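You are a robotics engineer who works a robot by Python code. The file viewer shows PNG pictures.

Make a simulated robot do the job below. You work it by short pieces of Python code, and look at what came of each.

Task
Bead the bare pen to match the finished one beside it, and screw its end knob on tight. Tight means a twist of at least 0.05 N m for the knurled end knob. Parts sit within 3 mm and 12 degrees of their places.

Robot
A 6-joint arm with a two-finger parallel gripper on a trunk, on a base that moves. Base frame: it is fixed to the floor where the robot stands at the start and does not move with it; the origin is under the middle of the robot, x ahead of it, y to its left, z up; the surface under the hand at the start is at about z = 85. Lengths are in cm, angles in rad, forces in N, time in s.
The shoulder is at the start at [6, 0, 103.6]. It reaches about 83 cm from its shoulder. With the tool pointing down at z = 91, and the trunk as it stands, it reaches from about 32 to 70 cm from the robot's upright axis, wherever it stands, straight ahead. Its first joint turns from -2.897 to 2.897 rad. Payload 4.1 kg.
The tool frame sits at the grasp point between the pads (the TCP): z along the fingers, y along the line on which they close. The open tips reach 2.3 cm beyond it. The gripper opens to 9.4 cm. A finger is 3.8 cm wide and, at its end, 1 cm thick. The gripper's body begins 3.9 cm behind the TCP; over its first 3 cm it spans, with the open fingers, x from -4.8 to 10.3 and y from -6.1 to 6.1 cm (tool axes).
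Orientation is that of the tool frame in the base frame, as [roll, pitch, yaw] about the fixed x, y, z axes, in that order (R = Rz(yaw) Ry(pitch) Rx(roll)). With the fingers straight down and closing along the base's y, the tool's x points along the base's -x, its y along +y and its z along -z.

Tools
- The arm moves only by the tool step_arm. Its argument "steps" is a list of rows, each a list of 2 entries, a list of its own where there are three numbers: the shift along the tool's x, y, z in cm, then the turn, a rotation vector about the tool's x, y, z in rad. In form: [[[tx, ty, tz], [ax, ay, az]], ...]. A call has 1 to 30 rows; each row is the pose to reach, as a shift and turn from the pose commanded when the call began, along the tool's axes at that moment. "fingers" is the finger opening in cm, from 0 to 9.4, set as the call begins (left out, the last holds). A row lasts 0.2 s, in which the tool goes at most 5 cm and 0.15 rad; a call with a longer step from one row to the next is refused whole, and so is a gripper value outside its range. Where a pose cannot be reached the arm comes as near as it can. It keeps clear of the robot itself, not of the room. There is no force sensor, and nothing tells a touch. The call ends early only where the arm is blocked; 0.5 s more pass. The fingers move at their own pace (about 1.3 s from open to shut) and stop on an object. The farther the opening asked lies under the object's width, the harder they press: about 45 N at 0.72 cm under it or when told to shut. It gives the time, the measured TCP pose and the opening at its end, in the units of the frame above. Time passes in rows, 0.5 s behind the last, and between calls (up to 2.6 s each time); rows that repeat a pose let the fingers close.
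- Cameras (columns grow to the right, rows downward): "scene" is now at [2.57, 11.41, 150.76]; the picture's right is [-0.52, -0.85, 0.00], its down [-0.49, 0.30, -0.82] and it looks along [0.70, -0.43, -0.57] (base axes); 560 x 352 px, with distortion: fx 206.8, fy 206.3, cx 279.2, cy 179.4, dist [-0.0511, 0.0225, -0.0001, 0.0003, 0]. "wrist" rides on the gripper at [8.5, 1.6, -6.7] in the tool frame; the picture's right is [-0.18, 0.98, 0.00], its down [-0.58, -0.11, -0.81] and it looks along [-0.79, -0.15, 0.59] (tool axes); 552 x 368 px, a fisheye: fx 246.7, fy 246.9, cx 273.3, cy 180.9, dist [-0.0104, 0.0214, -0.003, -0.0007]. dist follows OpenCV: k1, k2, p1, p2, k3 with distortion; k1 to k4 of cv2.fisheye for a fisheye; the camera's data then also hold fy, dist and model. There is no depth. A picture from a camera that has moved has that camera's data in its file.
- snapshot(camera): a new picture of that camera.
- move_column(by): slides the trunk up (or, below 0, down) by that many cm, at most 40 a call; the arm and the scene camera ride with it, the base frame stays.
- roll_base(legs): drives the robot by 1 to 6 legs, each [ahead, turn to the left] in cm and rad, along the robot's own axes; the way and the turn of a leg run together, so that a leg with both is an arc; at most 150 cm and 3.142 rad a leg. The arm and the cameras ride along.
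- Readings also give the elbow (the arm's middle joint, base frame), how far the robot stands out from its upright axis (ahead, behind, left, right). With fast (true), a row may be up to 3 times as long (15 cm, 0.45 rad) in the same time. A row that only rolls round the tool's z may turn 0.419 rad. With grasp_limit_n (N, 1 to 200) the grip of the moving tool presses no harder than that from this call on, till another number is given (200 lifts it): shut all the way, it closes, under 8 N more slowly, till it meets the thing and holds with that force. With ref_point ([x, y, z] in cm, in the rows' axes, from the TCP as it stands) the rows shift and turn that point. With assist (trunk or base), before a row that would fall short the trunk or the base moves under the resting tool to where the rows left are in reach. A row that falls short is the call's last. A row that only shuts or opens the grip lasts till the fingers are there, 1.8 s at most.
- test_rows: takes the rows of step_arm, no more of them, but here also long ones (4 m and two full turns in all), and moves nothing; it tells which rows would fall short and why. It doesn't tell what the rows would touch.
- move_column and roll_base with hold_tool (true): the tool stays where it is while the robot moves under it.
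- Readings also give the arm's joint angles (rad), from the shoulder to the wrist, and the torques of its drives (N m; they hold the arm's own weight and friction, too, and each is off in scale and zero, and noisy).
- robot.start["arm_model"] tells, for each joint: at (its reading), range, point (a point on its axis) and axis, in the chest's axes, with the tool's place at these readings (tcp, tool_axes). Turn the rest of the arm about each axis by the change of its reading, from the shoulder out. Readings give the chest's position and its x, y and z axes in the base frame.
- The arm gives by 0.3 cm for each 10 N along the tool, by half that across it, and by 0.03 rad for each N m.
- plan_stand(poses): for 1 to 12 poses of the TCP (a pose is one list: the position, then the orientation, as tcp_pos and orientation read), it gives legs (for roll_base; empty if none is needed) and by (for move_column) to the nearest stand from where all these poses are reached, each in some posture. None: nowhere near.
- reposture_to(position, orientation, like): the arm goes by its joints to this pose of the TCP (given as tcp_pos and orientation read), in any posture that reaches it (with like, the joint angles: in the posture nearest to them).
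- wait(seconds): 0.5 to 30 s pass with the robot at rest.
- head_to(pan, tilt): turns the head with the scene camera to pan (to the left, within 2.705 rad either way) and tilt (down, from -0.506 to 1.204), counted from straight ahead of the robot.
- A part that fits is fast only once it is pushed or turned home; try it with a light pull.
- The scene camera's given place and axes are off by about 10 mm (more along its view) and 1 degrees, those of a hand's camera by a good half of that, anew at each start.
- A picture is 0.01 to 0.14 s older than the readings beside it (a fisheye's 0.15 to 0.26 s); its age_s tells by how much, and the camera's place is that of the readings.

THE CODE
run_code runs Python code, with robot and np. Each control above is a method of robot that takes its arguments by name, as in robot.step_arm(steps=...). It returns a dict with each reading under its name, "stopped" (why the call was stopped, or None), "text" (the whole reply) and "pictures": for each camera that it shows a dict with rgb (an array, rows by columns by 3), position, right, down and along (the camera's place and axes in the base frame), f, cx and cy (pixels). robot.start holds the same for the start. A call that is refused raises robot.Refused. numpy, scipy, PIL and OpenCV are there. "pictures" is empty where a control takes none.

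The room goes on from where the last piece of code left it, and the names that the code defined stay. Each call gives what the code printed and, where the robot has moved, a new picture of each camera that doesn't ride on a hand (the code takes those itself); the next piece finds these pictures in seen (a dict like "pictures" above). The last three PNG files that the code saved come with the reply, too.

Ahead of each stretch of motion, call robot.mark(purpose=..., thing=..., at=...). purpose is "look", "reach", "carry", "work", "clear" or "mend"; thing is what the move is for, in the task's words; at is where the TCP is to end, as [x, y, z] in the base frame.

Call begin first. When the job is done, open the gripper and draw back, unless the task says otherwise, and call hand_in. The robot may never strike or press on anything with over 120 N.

Request:
begin()

```text
The code runs in /workdir/runs/start0.
t: 0.0
tcp_pos: [35.24, -22.88, 115.91]
orientation: [3.14, 0.001, -3.141]
finger_gap: 9.42
joint angles: [0.665, -0.009, 0.0, 1.723, 0.0, 1.428, -0.665]
joint torques: [-0.62, -9.16, 0.99, -7.51, 0.03, 0.07, 0.04]
elbow: [8.58, -2.06, 134.9]
trunk travel left (down, up): [-46.6, 12.4]
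robot x, y, heading: [0.04, 0.16, 0.001]
stands out: [40.5, 25.5, 26.8, 29.0]
chest position: [0.09, 0.05, 103.65]
chest axes: [[1.0, 0.0, 0.0], [0.0, 1.0, 0.0], [0.0, 0.0, 1.0]]
head pan, tilt: [-0.548, 0.613]
at 0 s; pictures: scene
```

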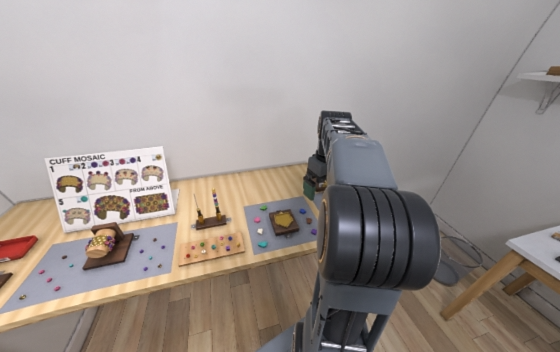

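```python
from PIL import Image
import cv2
print(robot.start.keys())
for k,v in robot.start.items():
    if k not in('pictures','text'): print(k,v)
p=robot.start['pictures']['scene']
print({k:v for k,v in p.items() if k!='rgb'})
def save(im,name,box=None,s=3):
    I=Image.fromarray(im)
    if box: I=I.crop(box)
    I=I.resize((int(I.width*s),int(I.height*s)),Image.LANCZOS); I.save(name)
save(p['rgb'],'a.png',(150,160,330,290),7)
w=robot.snapshot(camera='wrist')
print(w['text'])
pw=w['pictures']['wrist']
print({k:v for k,v in pw.items() if k!='rgb'})
save(pw['rgb'],'b.png',None,2)
```

```text
dict_keys(['stopped', 'text', 't', 'tcp_pos', 'orientation', 'finger_gap', 'joint angles', 'joint torques', 'elbow', 'trunk travel left (down, up)', 'robot x, y, heading', 'stands out', 'chest position', 'chest axes', 'head pan, tilt', 'pictures', 'arm_model'])
stopped None
t 0.0
tcp_pos [35.24, -22.88, 115.91]
orientation [3.14, 0.001, -3.141]
finger_gap 9.42
joint angles [0.665, -0.009, 0.0, 1.723, 0.0, 1.428, -0.665]
joint torques [-0.62, -9.16, 0.99, -7.51, 0.03, 0.07, 0.04]
elbow [8.58, -2.06, 134.9]
trunk travel left (down, up) [-46.6, 12.4]
robot x, y, heading [0.04, 0.16, 0.001]
stands out [40.5, 25.5, 26.8, 29.0]
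chest position [0.09, 0.05, 103.65]
chest axes [[1.0, 0.0, 0.0], [0.0, 1.0, 0.0], [0.0, 0.0, 1.0]]
head pan, tilt [-0.548, 0.613]
arm_model {'at': [0.66445, -0.0089, 0.0, 1.72281, 0.0, 1.42785, -0.66445], 'range': [[-2.86234, 2.86234], [-1.46608, 2.05949], [0.0, 0.0], [0.03491, 2.56563], [-2.86234, 2.86234], [-2.00713, 2.00713], [-3.00197, 3.00197]], 'point': [[6.0, 0.0, -16.08], [6.0, 0.0, 0.01], [5.94, 0.05, 9.37], [8.63, -2.06, 31.25], [17.44, -8.96, 33.3], [35.29, -22.94, 30.04], [35.29, -22.94, 23.04]], 'axis': [[0.0, 0.0, -1.0], [0.6167, 0.7872, 0.0], [0.0, 0.0, 0.0], [0.6167, 0.7872, 0.0], [0.7792, -0.6104, -0.1425], [0.6167, 0.7872, 0.0], [-0.0001, 0.0, -1.0]], 'slides': [False, False, False, False, False, False, False], 'tcp': [35.29, -22.94, 12.34], 'tool_axes': [[-1.0, 0.0, 0.0001], [0.0, 1.0, 0.0], [-0.0001, 0.0, -1.0]]}
{'position': array([  2.57,  11.41, 150.76]), 'right': array([-0.5204, -0.8539,  0.    ]), 'down': array([-0.4906,  0.2989, -0.8185]), 'along': array([ 0.699 , -0.4259, -0.5745]), 'f': 206.8, 'cx': 279.2, 'cy': 179.4, 'fy': 206.3, 'dist': array([-0.0511,  0.0225, -0.0001,  0.0003,  0.    ]), 'model': 'radial', 'age_s': 0.043}
taken
{'position': array([ 26.79, -21.51, 122.63]), 'right': array([1.843e-01, 9.829e-01, 2.000e-04]), 'down': array([ 0.5825, -0.1094,  0.8055]), 'along': array([ 0.7917, -0.1484, -0.5926]), 'f': 246.7, 'cx': 273.3, 'cy': 180.9, 'fy': 246.9, 'dist': array([-0.0104,  0.0214, -0.003 , -0.0007]), 'model': 'fisheye', 'age_s': 0.221}
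at 0 s; pictures: a.png, b.png
```

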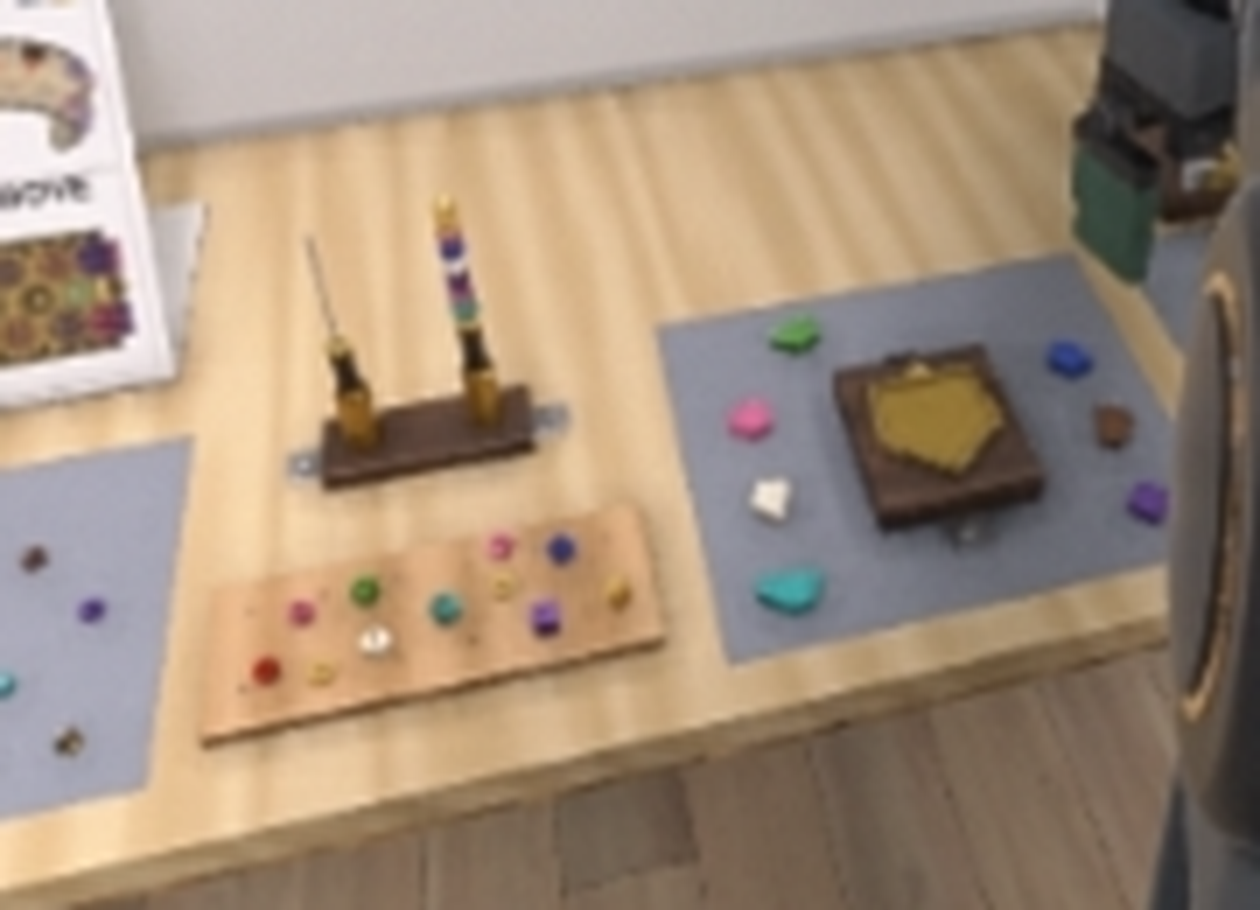

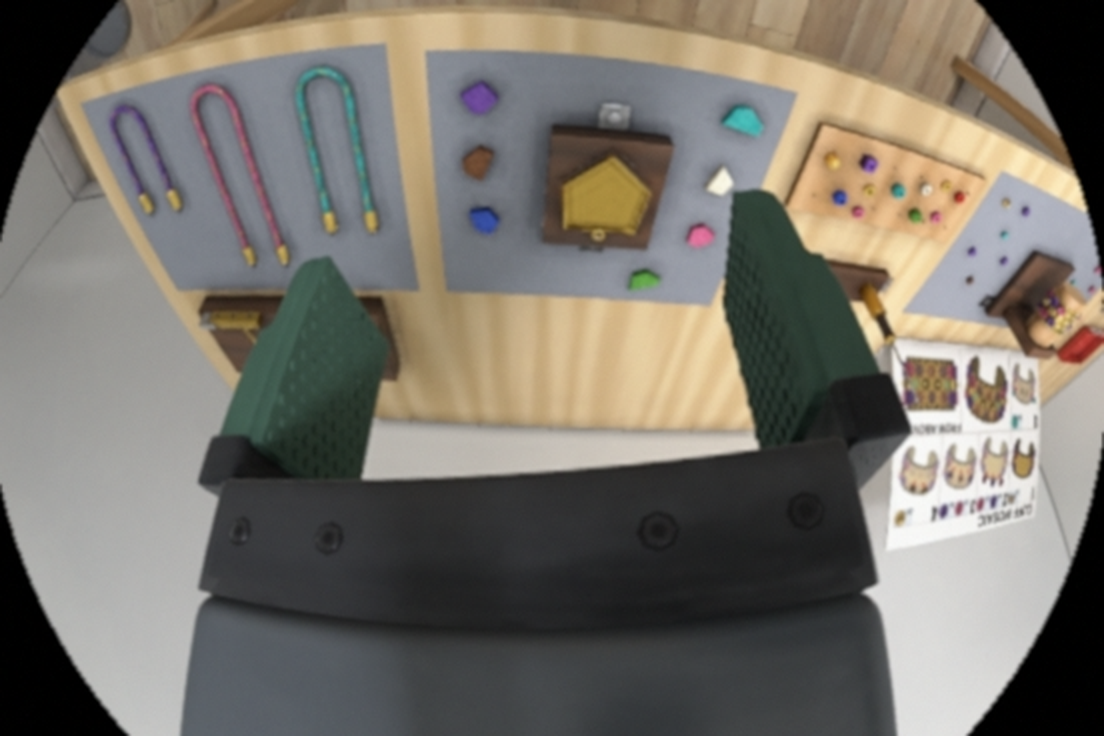

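```python
from scipy.spatial.transform import Rotation as Rot
def KD(p):
    return np.array([[p['f'],0,p['cx']],[0,p['fy'],p['cy']],[0,0,1.]]), np.array(p['dist'],float)
def Rc(p):
    R=np.array([p['right'],p['down'],p['along']],float).T
    u,s,vt=np.linalg.svd(R); return u@vt
def ray(p,uv):
    K,D=KD(p); a=np.array(uv,float).reshape(-1,1,2)
    if p['model']=='fisheye': n=cv2.fisheye.undistortPoints(a,K,D)
    else: n=cv2.undistortPoints(a,K,D)
    n=n.reshape(-1,2); d=np.c_[n,np.ones(len(n))]@Rc(p).T
    d/=np.linalg.norm(d,axis=1)[:,None]
    return d[0] if np.ndim(uv)==1 else d
def proj(p,X):
    K,D=KD(p); X_=np.array(X,float).reshape(-1,3)
    c=(X_-p['position'])@Rc(p)
    if p['model']=='fisheye':
        r=np.hypot(c[:,0],c[:,1]); th=np.arctan2(r,c[:,2])
        td=th*(1+D[0]*th**2+D[1]*th**4+D[2]*th**6+D[3]*th**8)
        s=td/np.maximum(r,1e-9)
        uv=np.c_[K[0,0]*c[:,0]*s+K[0,2],K[1,1]*c[:,1]*s+K[1,2]]
    else:
        uv=cv2.projectPoints(c,np.zeros(3),np.zeros(3),K,D)[0].reshape(-1,2)
    return uv[0] if np.ndim(X)==1 else uv
def onz(p,uv,z):
    d=ray(p,uv); o=np.array(p['position']); 
    if d.ndim==1: return o+d*(z-o[2])/d[2]
    return o+d*((z-o[2])/d[:,2])[:,None]
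def tri(obs):
    A=np.zeros((3,3));b=np.zeros(3)
    for p,uv in obs:
        d=ray(p,uv);M=np.eye(3)-np.outer(d,d);A+=M;b+=M@p['position']
    X=np.linalg.solve(A,b)
    return X,[np.round(proj(p,X)-uv,1) for p,uv in obs]
np.set_printoptions(precision=2,suppress=True)
S0=p;W0=pw
def sc(x,y): return np.array([150+x/7-.5,160+y/7-.5])
def wc(x,y): return np.array([x/2-.5,y/2-.5])
pts={'red':((266,670),(960,197)),'green':((366,591),(915,215)),'white':((375,641),(927,189)),'teal':((445,607),(898,190)),'blue':((561,548),(839,198)),'purple':((545,618),(869,162)),'knob':((619,594),(832,160)),'pink':((501,546),(858,211)),'pink2':((302,612),(936,217)),'gem':((790,590),(744,121)),'gemg':((795,335),(645,280))}
for k,(a,b) in pts.items():
    print(k,tri([(S0,sc(*a)),(W0,wc(*b))]),onz(S0,sc(*a),86.5),onz(W0,wc(*b),86.5))
print(onz(S0,sc(362,440),86.5),onz(S0,sc(486,417),86.5))
print(onz(S0,sc(200,745),85),onz(S0,sc(665,645),85),onz(S0,sc(0,870),85),onz(S0,sc(1160,590),85))
print(onz(S0,sc(175,385),85),onz(S0,sc(205,205),85))
```

```text
red (array([54.1 , 16.23, 88.52]), [array([1.4, 3.2]), array([0.8, 5.7])]) [57.36 16.54 86.5 ] [54.16 17.5  86.5 ]
green (array([56.32, 10.77, 88.58]), [array([1.2, 2.9]), array([0.7, 5.6])]) [59.68 10.8  86.5 ] [56.57 11.94 86.5 ]
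white (array([53.03, 11.14, 88.59]), [array([1.4, 3. ]), array([0.9, 5.7])]) [56.25 11.22 86.5 ] [53.16 12.32 86.5 ]
teal (array([53.18,  7.5 , 88.62]), [array([1.4, 3. ]), array([1. , 6.1])]) [56.48  7.43 86.5 ] [53.29  8.53 86.5 ]
blue (array([54.08,  1.03, 88.34]), [array([1.3, 2.6]), array([1. , 5.7])]) [57.04  0.7  86.5 ] [54.12  1.67 86.5 ]
purple (array([50.01,  3.28, 88.57]), [array([1.6, 2.8]), array([1.4, 6.2])]) [53.07  3.07 86.5 ] [50.    4.11 86.5 ]
knob (array([49.81, -0.56, 88.31]), [array([1.4, 2.5]), array([1.4, 5.7])]) [52.5  -0.88 86.5 ] [49.75  0.01 86.5 ]
pink (array([55.95,  3.74, 88.15]), [array([1.3, 2.8]), array([0.9, 5.7])]) [58.89  3.52 86.5 ] [55.83  4.31 86.5 ]
pink2 (array([56.77, 13.94, 88.45]), [array([1.2, 3. ]), array([0.7, 5.5])]) [60.07 14.11 86.5 ] [56.9  15.08 86.5 ]
gem (array([46.31, -8.71, 87.21]), [array([1.7, 2.2]), array([2.1, 5.7])]) [48.   -8.86 86.5 ] [45.58 -8.87 86.5 ]
gemg (array([ 64.14, -18.06,  86.61]), [array([0.8, 2.1]), array([0.5, 4.8])]) [ 65.66 -18.46  86.5 ] [ 62.83 -18.1   86.5 ]
[70.91  8.13 86.5 ] [68.91  1.1  86.5 ]
[55.84 20.46 85.  ] [49.33 -2.   85.  ] [53.84 29.75 85.  ] [ 38.45 -26.68  85.  ]
[83.56 17.28 85.  ] [102.68  12.2   85.  ]
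at 0 s; pictures: none, as the robot has not moved
```

```python
def snap(cam='wrist',n=4):
    ims=[]
    for i in range(n):
        r=robot.snapshot(camera=cam); q=r['pictures'][cam]; ims.append(q['rgb'].astype(np.float32))
    q=dict(q); q['rgb']=np.clip(np.mean(ims,0)+.5,0,255).astype(np.uint8); q['avg']=np.mean(ims,0); q['sd']=np.std(ims,0).mean()
    return q
S0a=snap('scene',8); print(S0a['sd'])
save(S0a['rgb'],'a.png',(180,180,245,235),18)
save(S0a['rgb'],'b.png',None,2.4)
def vert(p,base,uv):
    d=ray(p,uv);o=p['position'];t=np.dot(base[:2]-o[:2],d[:2])/np.dot(d[:2],d[:2]);return o+t*d
b1=onz(S0,sc(362,440),87.5);b2=onz(S0,sc(486,417),87.5)
print(b1,b2,vert(S0,b1,sc(308,235)),vert(S0,b1,sc(338,340)),vert(S0,b2,sc(444,197)))
o=[np.pi,0,np.pi]
print(robot.plan_stand(poses=[[69,8,106]+o,[69,8,98]+o,[50,-1,88.5]+o,[56,16,88.5]+o])['text'])
print(onz(S0,[297,322],25),onz(S0,[260,348],25))
```

```text
0.6902794
[69.85  8.19 87.5 ] [67.88  1.26 87.5 ] [ 69.82   7.69 102.88] [69.83  7.8  95.36] [ 67.79   0.72 103.98]
legs: [[0.0, 0.464], [16.77, 0.0], [0.0, -0.464]]
by: 0.0
[ 36.11 -20.24  25.  ] [36.22  2.06 25.  ]
at 0 s; pictures: scene, a.png, b.png
```

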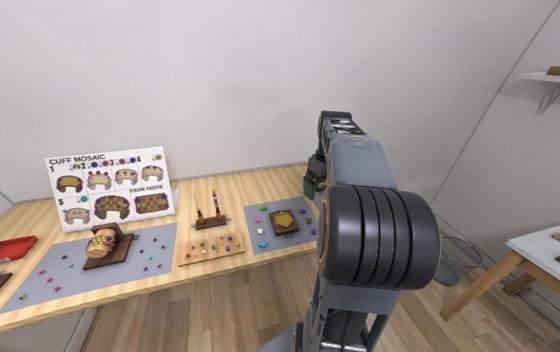

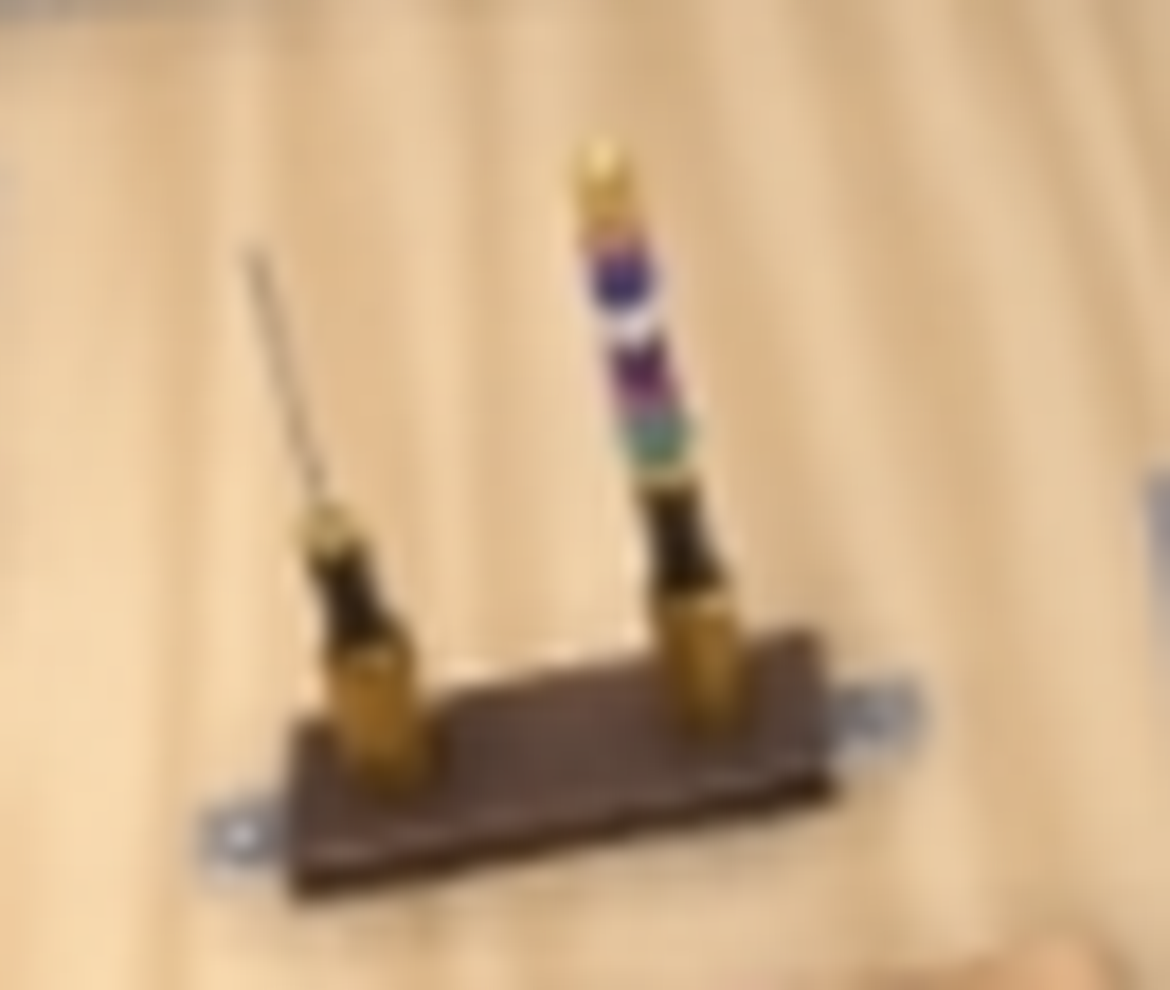

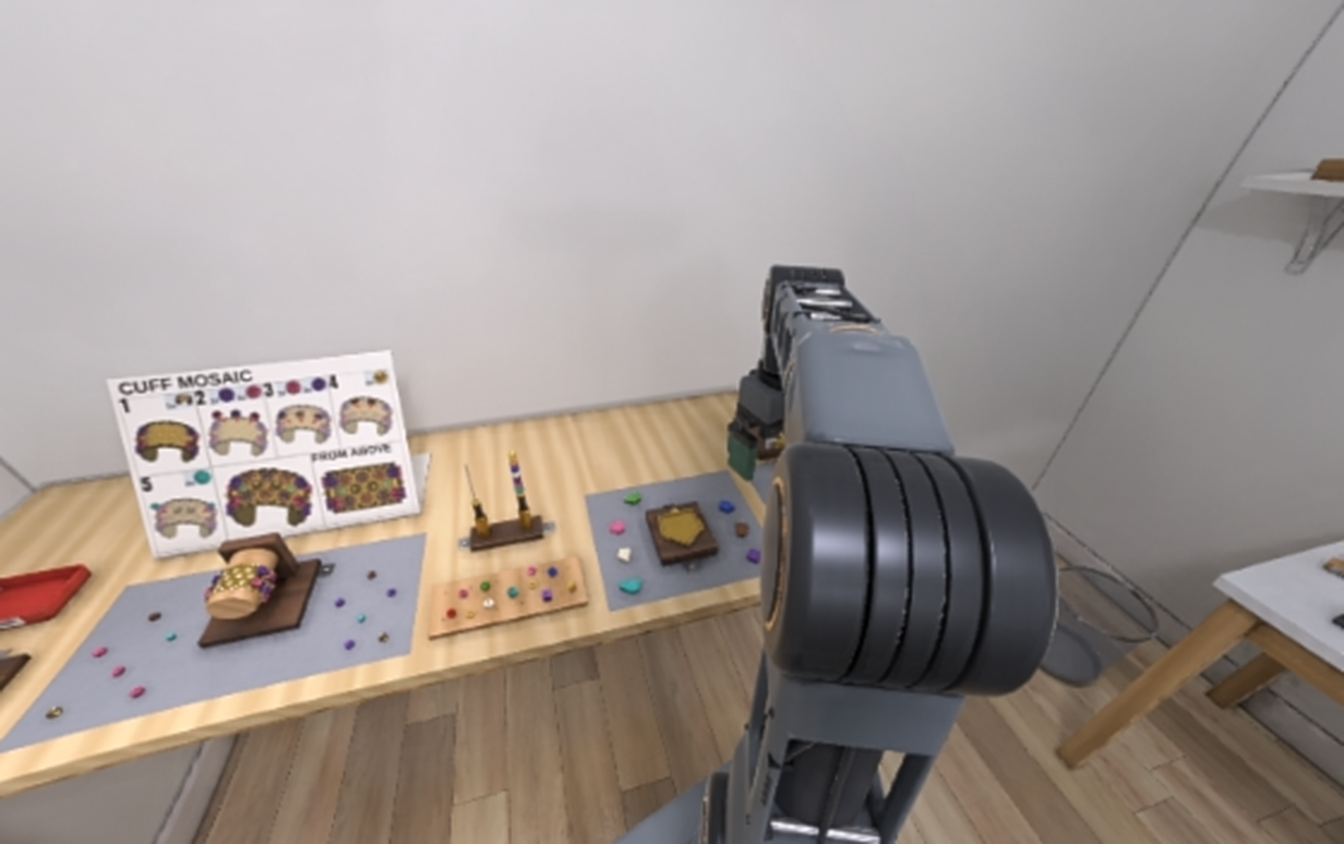

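```python
ST={'r':robot.start}
LOG=[]
def pose(r=None):
    r=r or ST['r']; return np.array(r['tcp_pos'],float),Rot.from_euler('xyz',r['orientation'])
def down(yaw=0.0):
    return Rot.from_euler('z',yaw)*Rot.from_matrix(np.diag([-1.,1,-1]))
def brief(r):
    print('t',r['t'],'tcp',r['tcp_pos'],'ori',r['orientation'],'gap',r['finger_gap'],'stopped',r['stopped'],'\n  q',r['joint angles'],'tau',r['joint torques'],'chest',r['chest position'],'base',r['robot x, y, heading'])
def rows_to(way,v=3.5,w=0.12,ease=True):
    # way: list of (pos, Rot); smooth polyline from the measured pose
    p0,R0=pose()
    P=[p0]+[np.array(a,float) for a,b in way]; Rs=[R0]+[b for a,b in way]
    c=[max(np.linalg.norm(P[i+1]-P[i])/v,(Rs[i].inv()*Rs[i+1]).magnitude()/w,1e-6) for i in range(len(way))]
    T=np.r_[0,np.cumsum(c)]; n=int(np.ceil(T[-1]*(1.3 if ease else 1)))
    n=max(n,1)
    rows=[]
    for k in range(1,n+1):
        u=k/n
        if ease: u=0.5*u+0.5*(1-np.cos(np.pi*u))/2
        t=u*T[-1]; i=min(np.searchsorted(T,t,side='right')-1,len(way)-1); f=(t-T[i])/c[i]
        pp=P[i]+(P[i+1]-P[i])*f; RR=Rs[i]*Rot.from_rotvec((Rs[i].inv()*Rs[i+1]).as_rotvec()*f)
        rows.append([R0.inv().apply(pp-p0).tolist(),(R0.inv()*RR).as_rotvec().tolist()])
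    return rows
def step(rows,**k):
    r=robot.step_arm(steps=rows,**k); ST['r']=r; LOG.append(r); brief(r); return r
def go(way,v=3.5,w=0.11,ease=True,**k):
    return step(rows_to(way,v,w,ease),**k)
VW={}
def look(name,n=5):
    q=snap('wrist',n); q['r']=ST['r']; q['tp'],q['tR']=pose(); VW[name]=q; return q
robot.mark(purpose='reach',thing='beads on the board',at=[47.2,-22.9,115.9])
r=robot.roll_base(legs=[[12,0]]); ST['r']=r; brief(r)
print(r['text'])
```

```text
t 1.3 tcp [47.01, -22.85, 115.96] ori [3.14, 0.001, -3.141] gap 9.42 stopped None 
  q [0.665, -0.009, 0.0, 1.723, 0.0, 1.428, -0.665] tau [-0.5, -8.83, 1.02, -7.1, 0.16, -0.05, -0.01] chest [11.85, -0.03, 103.57] base [11.96, -0.12, -0.001]
t: 1.3
tcp_pos: [47.01, -22.85, 115.96]
orientation: [3.14, 0.001, -3.141]
finger_gap: 9.42
joint angles: [0.665, -0.009, 0.0, 1.723, 0.0, 1.428, -0.665]
joint torques: [-0.5, -8.83, 1.02, -7.1, 0.16, -0.05, -0.01]
elbow: [20.54, -2.14, 135.08]
trunk travel left (down, up): [-46.6, 12.4]
robot x, y, heading: [11.96, -0.12, -0.001]
stands out: [40.4, 25.5, 26.8, 29.0]
chest position: [11.85, -0.03, 103.57]
chest axes: [[1.0, 0.0, 0.001], [0.0, 1.0, 0.0], [-0.001, 0.0, 1.0]]
head pan, tilt: [-0.548, 0.613]
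at 1 s; pictures: scene
```

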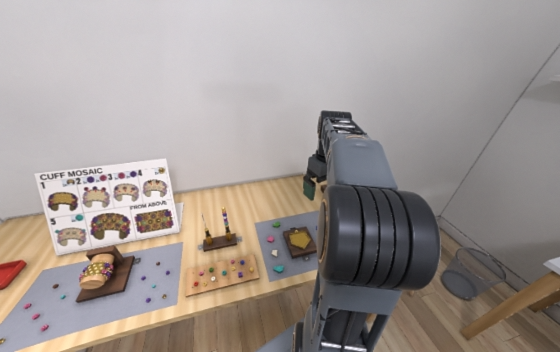

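```python
S1=snap('scene',6)
look('v0')
robot.mark(purpose='reach',thing='beads on the board',at=[52,6,109.5])
go([([52,6,109.5],down(0))])
q=look('v1',8)
save(q['rgb'],'a.png',None,2.4)
print({k:v for k,v in q.items() if k in('position','right','down','along','sd')})
```

```text
t 4.1 tcp [52.04, 5.87, 109.43] ori [3.141, -0.001, -3.141] gap 9.42 stopped None 
  q [-0.171, -0.061, 0.0, 1.97, -0.002, 1.232, 0.173] tau [-0.23, -8.65, 0.94, -7.26, 0.12, 0.02, -0.02] chest [11.85, 0.02, 103.48] base [11.94, -0.12, -0.001]
{'position': array([ 43.56,   7.49, 116.18]), 'right': array([ 0.18,  0.98, -0.  ]), 'down': array([ 0.58, -0.11,  0.8 ]), 'along': array([ 0.79, -0.15, -0.59]), 'sd': np.float32(5.2236357)}
at 4 s; pictures: scene, a.png
```

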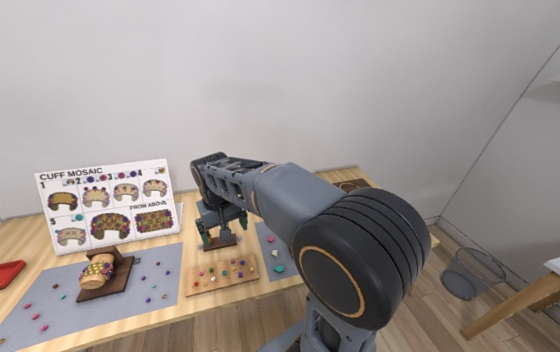

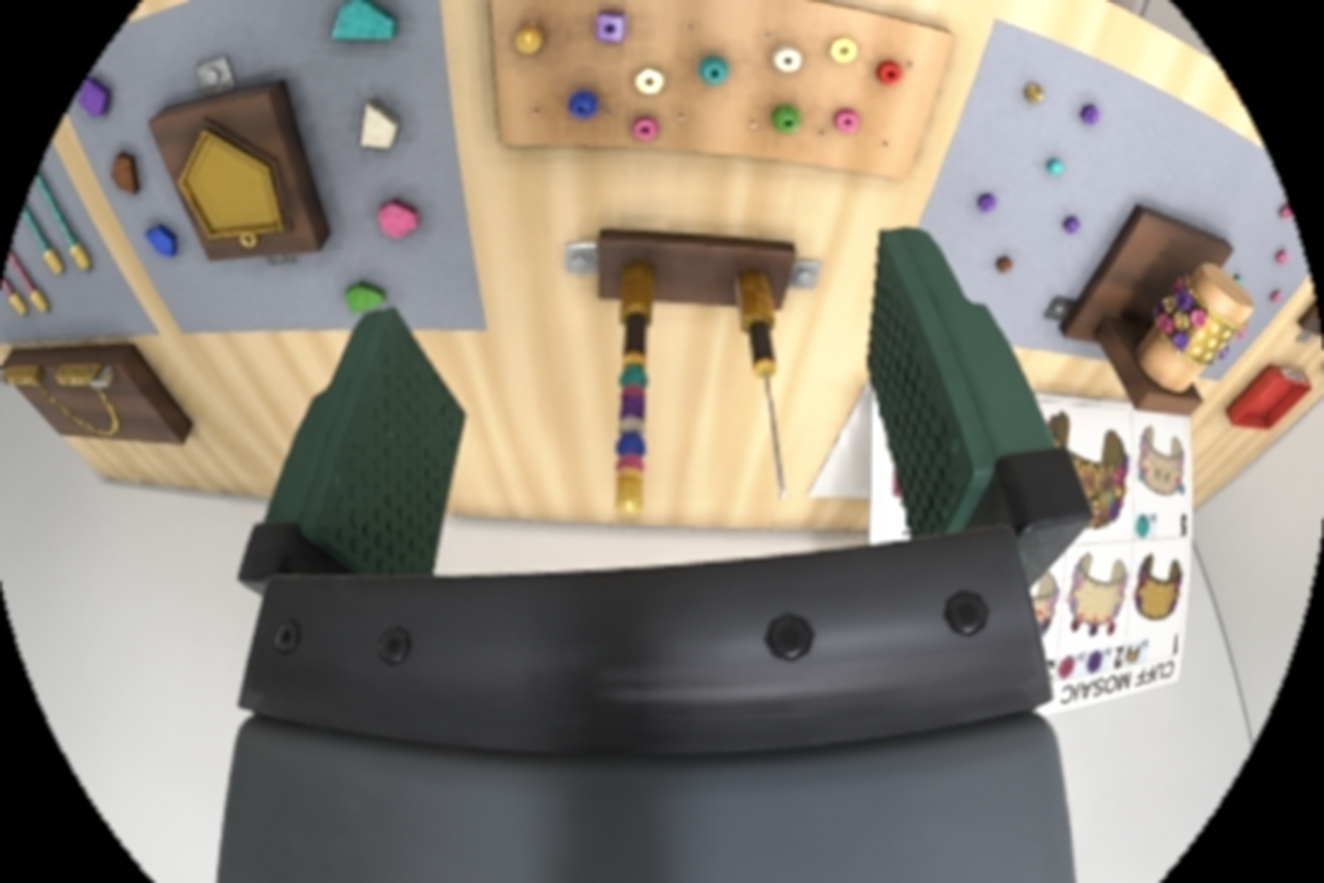

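```python
ims=[robot.snapshot(camera='wrist') for i in range(4)]
print([ (i['pictures']['wrist']['rgb'].mean().round(1),i['pictures']['wrist']['age_s']) for i in ims], ims[0].keys())
q=look('v1',12); print(q['sd'])
def crop(q,name,box,s,flip=False):
    im=q['avg'] if 'avg' in q else q['rgb'].astype(np.float32)
    x0,y0,x1,y1=box
    c=cv2.resize(im[y0:y1,x0:x1],None,fx=s,fy=s,interpolation=cv2.INTER_CUBIC)
    c=np.clip(c,0,255).astype(np.uint8)
    if flip: c=c[::-1,::-1]
    Image.fromarray(np.ascontiguousarray(c)).save(name); return c
crop(q,'a.png',(235,100,345,220),9,True)
crop(q,'b.png',(200,0,400,80),7)
```

```text
[(np.float64(115.1), 0.209), (np.float64(128.7), 0.209), (np.float64(126.9), 0.209), (np.float64(134.2), 0.209)] dict_keys(['stopped', 'text', 'taken', 'pictures'])
4.299583
at 4 s; pictures: a.png, b.png
```

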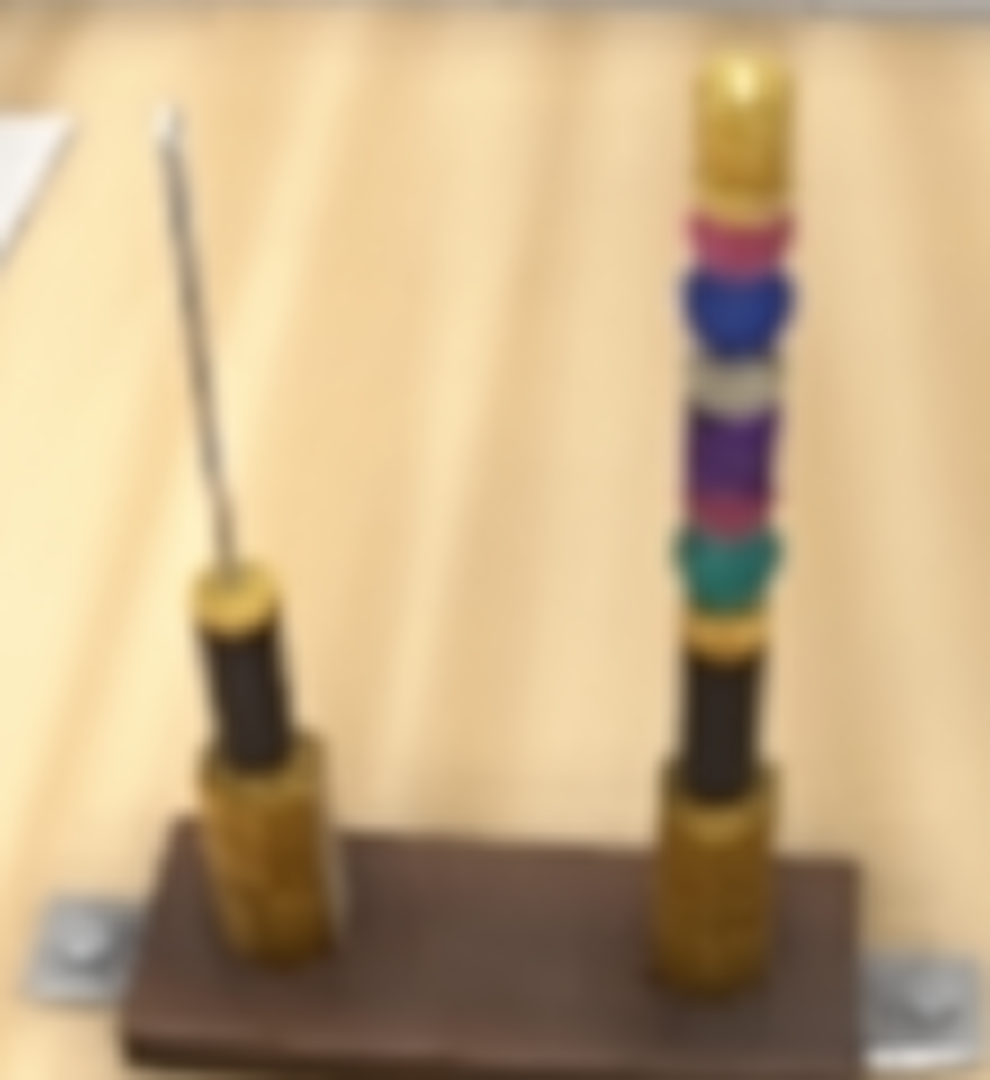

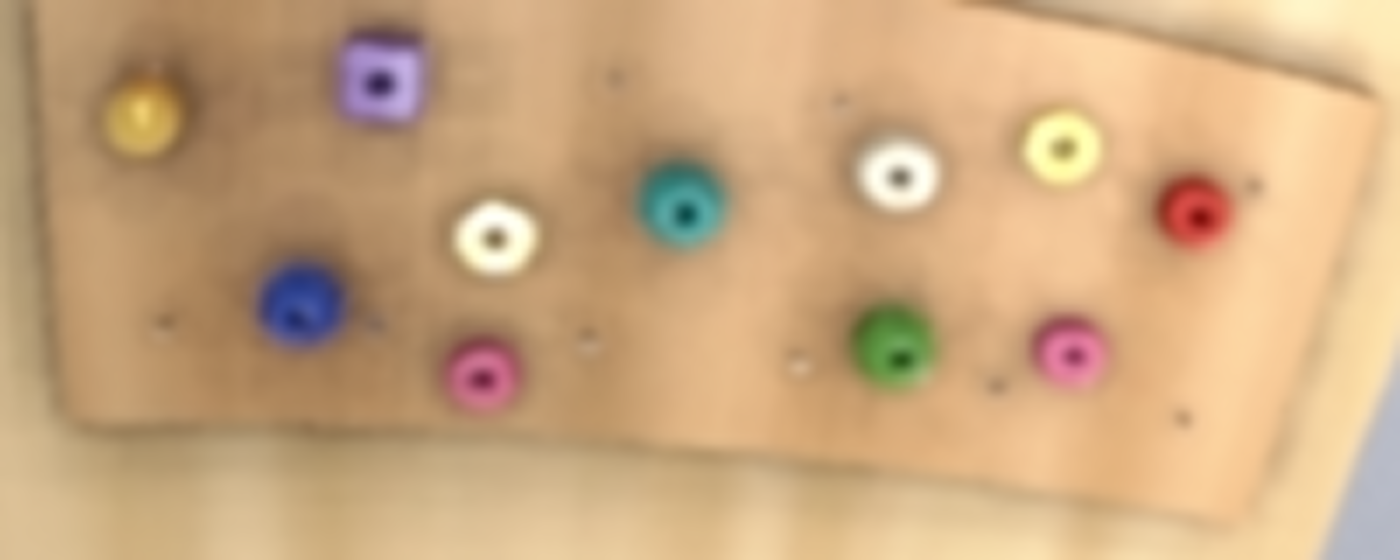

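```python
def snap(cam='wrist',n=4):
    ims=[]
    for i in range(n):
        r=robot.snapshot(camera=cam); q=r['pictures'][cam]; ims.append(q['rgb'].astype(np.float32))
    q=dict(q); q['avg']=np.mean(ims,0); q['rgb']=np.clip(q['avg']+.5,0,255).astype(np.uint8); q['sd']=np.std(ims,0).mean()
    return q
q=look('v1',30)
def sharp(im,sig=1.0,it=15):
    im=np.maximum(im,1).astype(np.float32); u=im.copy()
    for i in range(it):
        b=cv2.GaussianBlur(u,(0,0),sig); u*=cv2.GaussianBlur(im/np.maximum(b,1e-3),(0,0),sig)
    return u
q2=dict(q); q2['avg']=sharp(q['avg'],1.0,25)
crop(q2,'a.png',(235,130,345,220),12,True)
save(VW['v0']['rgb'],'b.png',None,2.4)
crop(q2,'c.png',(200,0,400,80),7)
```

```text
at 4 s; pictures: a.png, b.png, c.png
```

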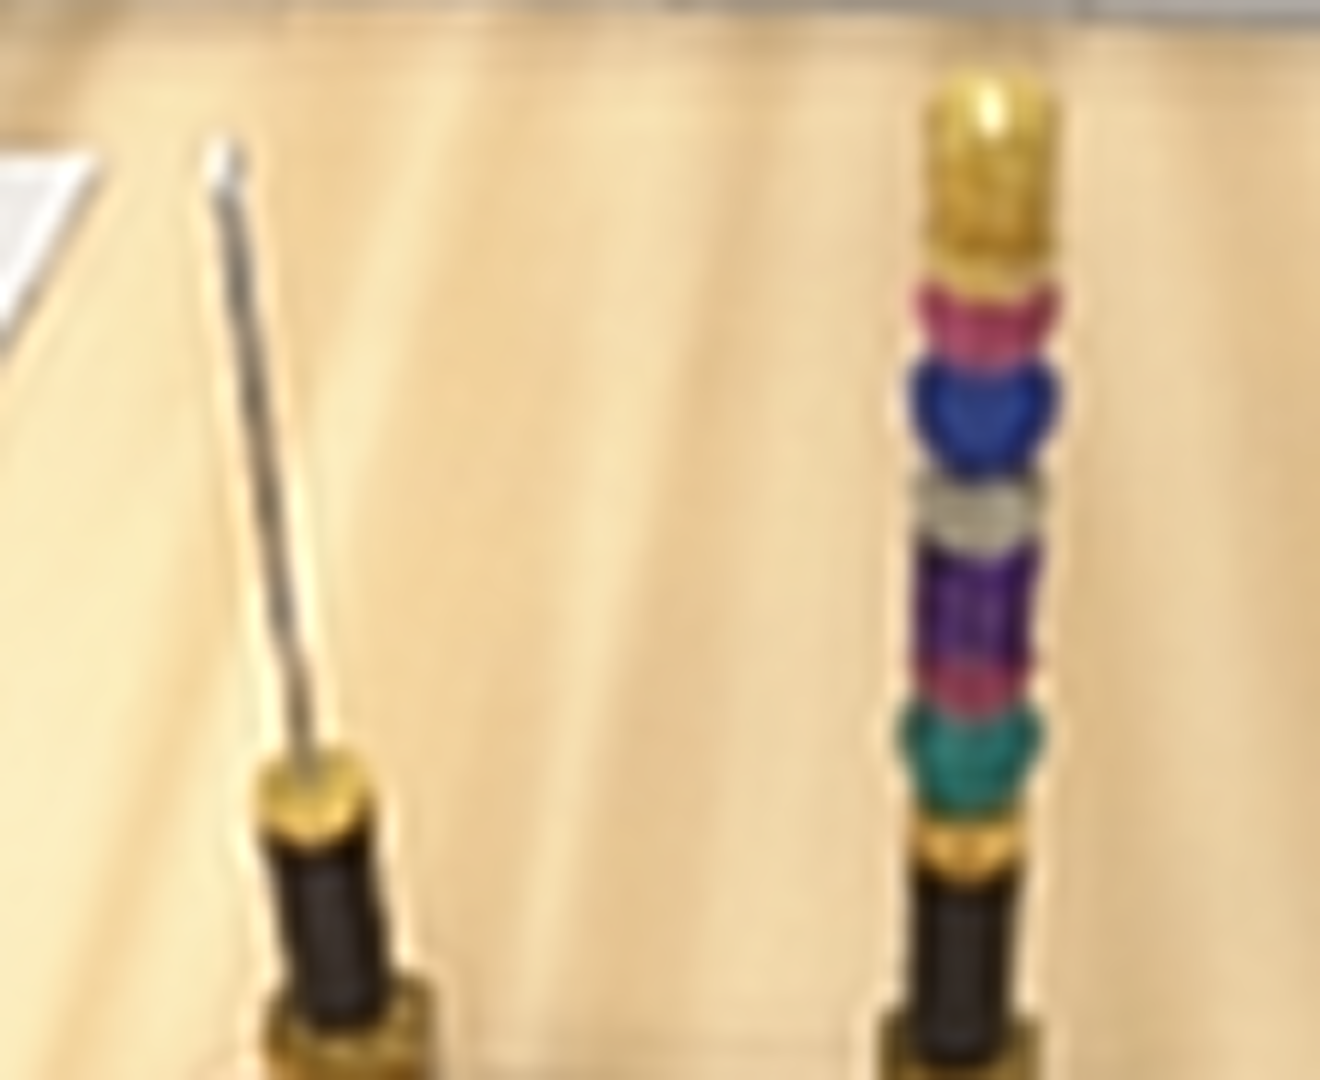

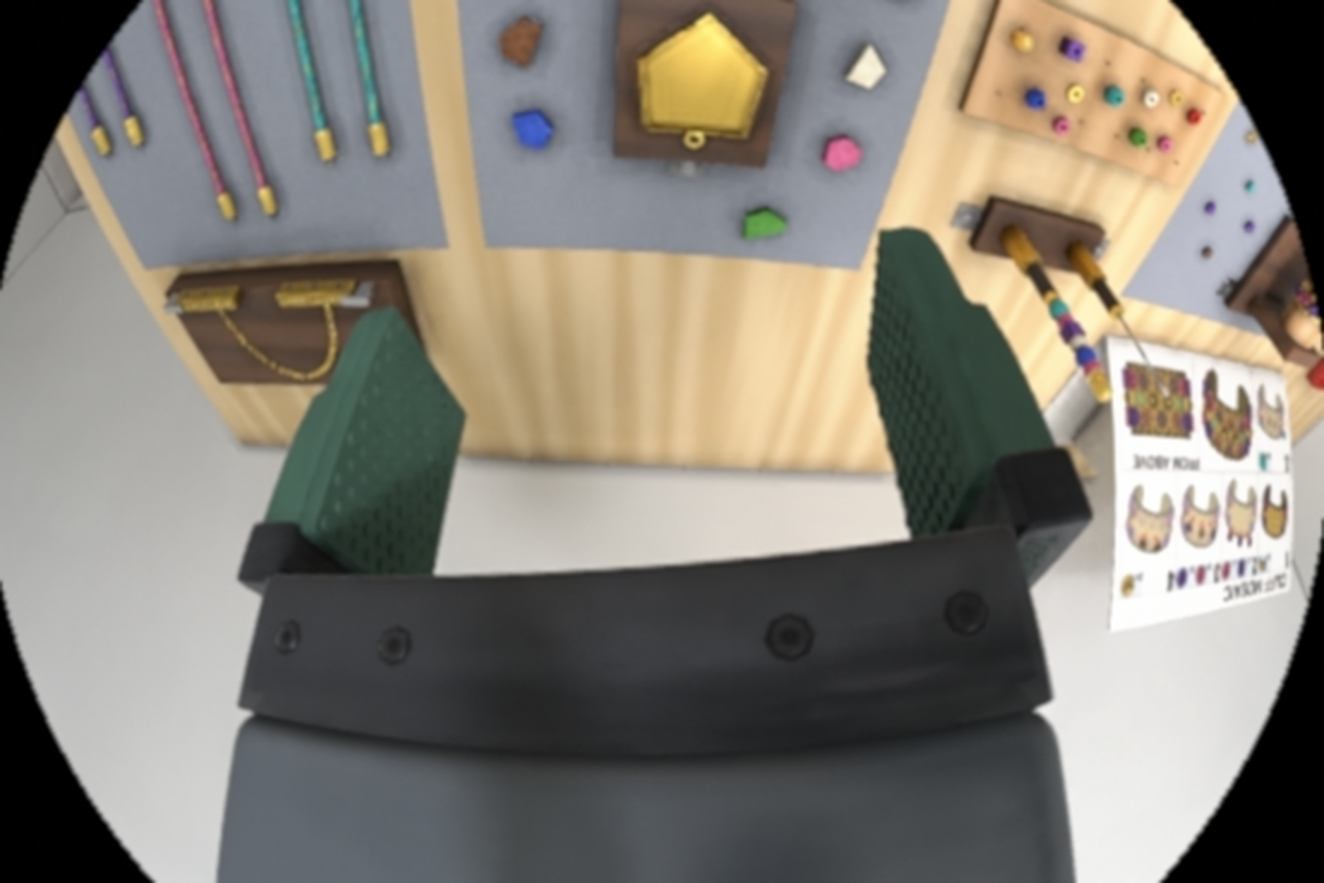

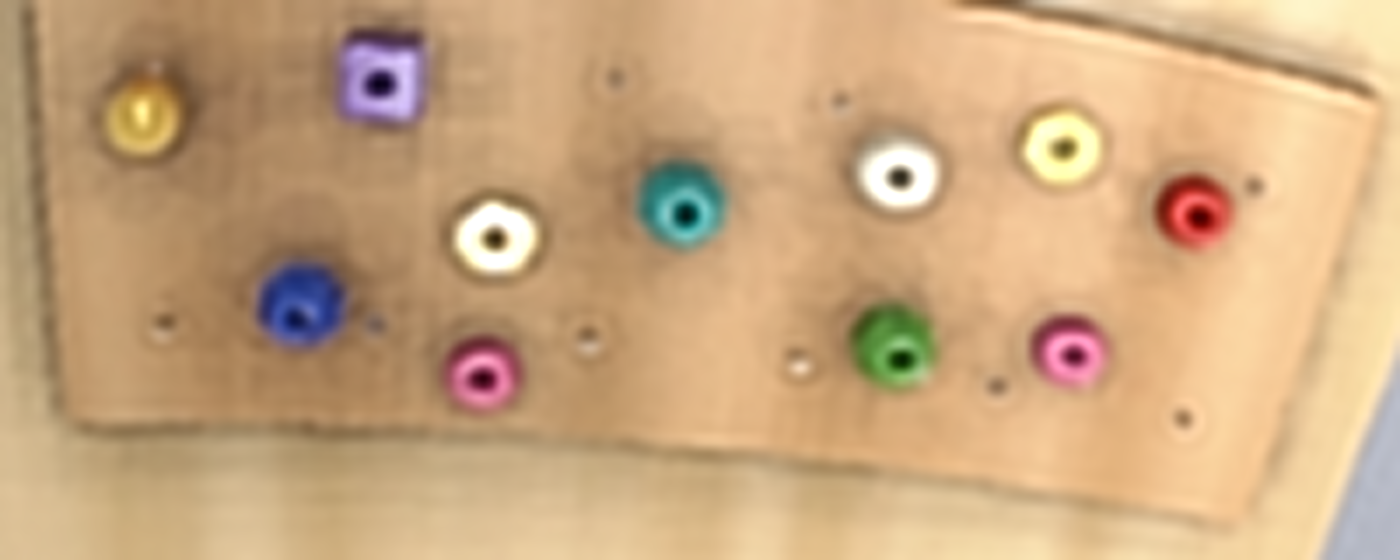

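```python
from scipy.optimize import least_squares
W0=dict(W0); W0['avg']=W0['rgb'].astype(np.float32); W0['tp'],W0['tR']=pose(robot.start); VW['w0']=W0
# nominal extrinsics in the tool frame
for n,q in VW.items():
    print(n,q['tR'].inv().apply(q['position']-q['tp']), (q['tR'].inv()*Rot.from_matrix(Rc(q))).as_rotvec()*100)
q=VW['v1']
C0=np.mean([q['tR'].inv().apply(q['position']-q['tp']) for q in VW.values()],0)
RC0=Rot.concatenate([q['tR'].inv()*Rot.from_matrix(Rc(q)) for q in VW.values()]).mean()
def virt(q,X,half,n=300,up=(0,0,1),src='avg'):
    # pinhole view aimed at X; half = half width in cm at X
    o=np.array(q['position']); d=np.array(X)-o; L=np.linalg.norm(d); d/=L
    r_=np.cross(d,up); r_/=np.linalg.norm(r_); dn=np.cross(d,r_)
    g=(np.arange(n)-(n-1)/2)/(n/2)*half
    P=np.array(X)+g[None,:,None]*r_+g[:,None,None]*dn
    uv=proj(q,P.reshape(-1,3)).reshape(n,n,2).astype(np.float32)
    im=cv2.remap(q[src].astype(np.float32),uv[...,0],uv[...,1],cv2.INTER_CUBIC)
    return im,uv,P
def tile(ims,cols,name):
    h,w=ims[0].shape[:2]; rows=-(-len(ims)//cols); T=np.zeros((rows*h,cols*w,3),np.uint8)
    for i,m in enumerate(ims): T[i//cols*h:(i//cols+1)*h,i%cols*w:(i%cols+1)*w]=np.clip(m,0,255)
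    Image.fromarray(T).save(name)
f24=lambda x,y:np.array([x/2.4-.5,y/2.4-.5])
fb=lambda x,y:np.array([200+x/7-.5,y/7-.5])
OB={'red':{'w0':wc(960,197),'v0':f24(1194,116),'v1':fb(1194,211)},
'green':{'w0':wc(915,215),'v0':f24(1137,136),'v1':fb(892,346)},
'white':{'w0':wc(927,189),'v0':f24(1152,98),'v1':fb(898,174)},
'teal':{'w0':wc(898,190),'v0':f24(1113,95),'v1':fb(682,204)},
'blue':{'w0':wc(839,198),'v0':f24(1035,98),'v1':fb(301,304)},
'purple':{'w0':wc(869,162),'v0':f24(1072,48),'v1':fb(381,78)},
'knob':{'w0':wc(832,160),'v0':f24(1022,40),'v1':fb(143,116)},
'pinkR':{'w0':wc(858,211),'v0':f24(1061,124),'v1':fb(484,374)},
'pinkL':{'w0':wc(936,217),'v0':f24(1164,143),'v1':fb(1070,352)},
'goldR':{'w0':wc(870,189),'v0':f24(1076,93),'v1':fb(496,237)},
'goldL':{'w0':wc(945,187),'v0':f24(1176,97),'v1':fb(1062,147)},
'gemp':{'w0':wc(701,236),'v0':f24(842,153),'v1':f24(397,218)},
'gemg':{'w0':wc(645,280),'v0':f24(764,223),'v1':f24(364,297)},
'gemb':{'w0':wc(484,219),'v0':f24(532,129),'v1':f24(161,240)},
'ring':{'w0':wc(598,235),'v0':f24(695,139),'v1':f24(248,240)},
'matc':{'w0':wc(712,304),'v0':f24(860,268),'v1':f24(486,329)},
'matc2':{'w0':wc(447,291),'v0':f24(485,247),'v1':f24(181,331)},
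'matc3':{'w0':wc(418,290),'v0':f24(449,247),'v1':f24(158,334)},
'fknob':{'v0':f24(1100,390),'v1':f24(628,499)},
'fteal':{'v0':f24(1058,308),'v1':f24(633,374)},
'fblue':{'v0':f24(1086,357),'v1':f24(630,443)},
'screwR':{'v0':f24(965,216),'v1':f24(581,257)},
}
X={}
for k,o in OB.items():
    X[k],res=tri([(VW[v],uv) for v,uv in o.items()]); print(k,X[k],res)
```

```text
v0 [ 8.35  1.47 -6.7 ] [-67.51 -81.82 161.12]
v1 [ 8.49  1.63 -6.74] [-67.48 -81.69 161.09]
w0 [ 8.44  1.39 -6.73] [-67.45 -81.59 161.19]
red [54.23 17.5  86.53] [array([-0. ,  0.3]), array([-0.3,  0.9]), array([ 0.2, -2. ])]
green [56.48 11.8  86.7 ] [array([0.1, 0.3]), array([-0.2,  1.1]), array([-0., -2.])]
white [53.12 12.17 86.74] [array([0.1, 0.5]), array([-0.5,  0.9]), array([ 0.2, -2.3])]
teal [53.29  8.46 86.63] [array([0. , 0.4]), array([-0.3,  1. ]), array([ 0. , -2.2])]
blue [54.    1.63 86.68] [array([0.3, 0. ]), array([-0.4,  1.2]), array([-0.2, -1.6])]
purple [50.04  4.   86.68] [array([-0.1,  0.7]), array([-0.4,  1.1]), array([ 0.1, -2.8])]
knob [49.79 -0.03 86.63] [array([0.1, 0.6]), array([-0.5,  1.1]), array([-0.1, -2.3])]
pinkR [56.09  4.49 86.35] [array([0.1, 0.5]), array([-0.4,  1.1]), array([-0. , -2.3])]
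pinkL [56.99 15.15 86.48] [array([0. , 0.3]), array([-0.2,  1. ]), array([ 0., -2.])]
goldR [53.47  5.24 86.32] [array([0.1, 0.9]), array([-0.5,  0.7]), array([ 0.2, -2.4])]
goldL [53.03 15.11 86.26] [array([ 0.5, -0.1]), array([-0.6,  1.3]), array([-0.3, -1.7])]
gemp [ 58.65 -12.12  85.41] [array([-0.1,  0.1]), array([0.1, 0.7]), array([-0.1, -1. ])]
gemg [ 64.12 -18.03  85.25] [array([-0.2,  0.2]), array([0.3, 0.6]), array([-0.1, -0.8])]
gemb [ 53.38 -32.66  85.14] [array([-0.4,  0.3]), array([0.5, 0.5]), array([-0.2, -0.8])]
ring [ 55.48 -22.17  87.39] [array([0.2, 0.1]), array([-0.2,  1.2]), array([-0.3, -1.3])]
matc [ 69.65 -10.27  84.91] [array([-0.3,  0.6]), array([0.3, 0.3]), array([ 0. , -1.2])]
matc2 [ 62.41 -39.65  84.55] [array([-0.6,  0. ]), array([0.8, 0.1]), array([-0.1, -0.1])]
matc3 [ 61.62 -42.73  84.59] [array([-0. ,  0.3]), array([0.1, 0.4]), array([-0.1, -0.7])]
fknob [ 66.03   1.91 102.62] [array([0.1, 0.5]), array([-0.1, -0.7])]
fteal [65.78  2.   95.3 ] [array([0. , 0.3]), array([-0.1, -0.4])]
fblue [65.75  2.01 99.87] [array([-0.1, -0.3]), array([0.1, 0.4])]
screwR [65.03 -1.61 84.95] [array([0. , 0.5]), array([-0.1, -0.6])]
at 4 s; pictures: none, as the robot has not moved
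```

```python
CAL={'c':np.array([8.5,1.6,-6.7]),'R':RC0}
def meanpose(q):
    # average the TCP reading with the TCP implied by the camera reading
    R2=Rot.from_matrix(Rc(q))*RC0.inv(); R=Rot.concatenate([q['tR'],R2]).mean()
    p2=np.array(q['position'])-R.apply([8.5,1.6,-6.7])
    return (q['tp']+p2)/2,R
def mkcam(q,tp,tR,c=None,R=None):
    c=CAL['c'] if c is None else c; R=CAL['R'] if R is None else R
    M=(tR*R).as_matrix(); o={k:q[k] for k in('f','fy','cx','cy','dist','model','avg','rgb')}
    o.update(position=tp+tR.apply(c),right=M[:,0],down=M[:,1],along=M[:,2],tp=tp,tR=tR); return o
def ba(views,OB,X,fitc=False,sp=0.05,sr=0.0015,spx=0.3):
    names=[k for k in OB if sum(v in views for v in OB[k])>=2]; mp={v:meanpose(VW[v]) for v in views}
    def unpack(x):
        R=Rot.from_rotvec(x[:3])*RC0; c=CAL['c']
        cams={v:mkcam(VW[v],mp[v][0]+x[3+6*i:6+6*i],Rot.from_rotvec(x[6+6*i:9+6*i])*mp[v][1],c,R) for i,v in enumerate(views)}
        P=x[3+6*len(views):].reshape(-1,3); return R,cams,P
    def f(x):
        R,cams,P=unpack(x); r=[x[:3]/0.012]
        d=x[3:3+6*len(views)].reshape(-1,6); r+= [(d[:,:3]/sp).ravel(),(d[:,3:]/sr).ravel()]
        for v in views:
            idx=[j for j,k in enumerate(names) if v in OB[k]]
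            if idx: r.append(((proj(cams[v],P[idx])-np.array([OB[names[j]][v] for j in idx]))/spx).ravel())
        return np.concatenate(r)
    x0=np.r_[np.zeros(3+6*len(views)),np.array([X[k] for k in names]).ravel()]
    s=least_squares(f,x0,loss='soft_l1',f_scale=2); R,cams,P=unpack(s.x)
    cov=np.linalg.inv(s.jac.T@s.jac)
    print('rot deg',np.degrees(s.x[:3]),'+-',np.degrees(np.sqrt(np.diag(cov)[:3])),'rms',np.sqrt(np.mean(s.fun**2)))
    print((s.x[3:3+6*len(views)].reshape(-1,6)*[1,1,1,100,100,100]))
    return R,cams,dict(zip(names,P))
R_,cams,Xn=ba(['w0','v0','v1'],OB,X,spx=.4)
for k in Xn: print(k,Xn[k],[np.round(proj(cams[v],Xn[k])-uv,1) for v,uv in OB[k].items()])
q=VW['v1']; q2=dict(q); q2['avg']=sharp(q['avg'],1.0,10)
crop(q2,'a.png',(95,115,215,250),8)
crop(q2,'b.png',(345,85,465,240),7)
```

```text
rot deg [ 0.67 -0.69  0.76] +- [0.24 0.42 0.19] rms 0.6111958292653574
[[-0.04  0.03  0.01  0.06  0.09  0.11]
 [ 0.06 -0.02 -0.02  0.   -0.13 -0.2 ]
 [-0.02 -0.01  0.01 -0.08  0.02  0.05]]
red [55.1  17.05 86.18] [array([-0.1, -0.2]), array([0.1, 0. ]), array([-0. ,  0.1])]
green [57.29 11.26 86.47] [array([-0. , -0.2]), array([0. , 0.3]), array([-0. , -0.1])]
white [53.88 11.65 86.52] [array([0.1, 0.1]), array([-0.1,  0. ]), array([ 0., -0.])]
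teal [53.99  7.89 86.49] [array([-0., -0.]), array([0. , 0.1]), array([-0., -0.])]
blue [54.55  1.02 86.68] [array([ 0.3, -0.5]), array([-0.1,  0.1]), array([-0.1,  0.2])]
purple [50.65  3.43 86.64] [array([-0.1,  0.4]), array([-0.1,  0.1]), array([ 0. , -0.4])]
knob [50.32 -0.61 86.67] [array([0.2, 0.2]), array([-0.2,  0. ]), array([ 0. , -0.1])]
pinkR [56.74  3.85 86.31] [array([0. , 0.2]), array([-0.1,  0.3]), array([-0. , -0.4])]
pinkL [57.87 14.66 86.16] [array([-0.1, -0.2]), array([0.1, 0.2]), array([-0., -0.])]
goldR [54.11  4.63 86.28] [array([0.1, 0.5]), array([-0.2, -0.1]), array([ 0.1, -0.2])]
goldL [53.83 14.68 85.92] [array([ 0.6, -0.8]), array([-0.1,  0.2]), array([-0.2,  0.2])]
gemp [ 58.96 -12.84  85.77] [array([-0.1, -0.2]), array([ 0.1, -0.1]), array([0. , 0.2])]
gemg [ 64.3  -18.8   85.79] [array([-0.2, -0.1]), array([0.2, 0.1]), array([-0.,  0.])]
gemb [ 53.34 -33.13  85.88] [array([-0.1,  0.1]), array([ 0. , -0.2]), array([0.1, 0.1])]
ring [ 55.57 -22.74  87.97] [array([ 0.5, -0.2]), array([-0.3,  0.4]), array([-0.1, -0.2])]
matc [ 70.04 -11.16  85.34] [array([-0.5,  0.5]), array([ 0.3, -0. ]), array([ 0. , -0.3])]
matc2 [ 62.2  -40.18  85.51] [array([-0.5, -0.1]), array([ 0.4, -0.3]), array([0. , 0.5])]
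matc3 [ 61.34 -43.16  85.62] [array([0.2, 0.1]), array([-0.3,  0. ]), array([ 0. , -0.2])]
fknob [ 66.58   1.3  102.71] [array([0.1, 0.5]), array([-0.1, -0.3])]
fteal [66.38  1.33 95.31] [array([-0. , -0.2]), array([0. , 0.2])]
fblue [66.28  1.38 99.89] [array([-0.1, -0.9]), array([0.1, 0.5])]
screwR [65.61 -2.41 85.05] [array([-0. , -0.3]), array([0. , 0.2])]
at 4 s; pictures: a.png, b.png
```

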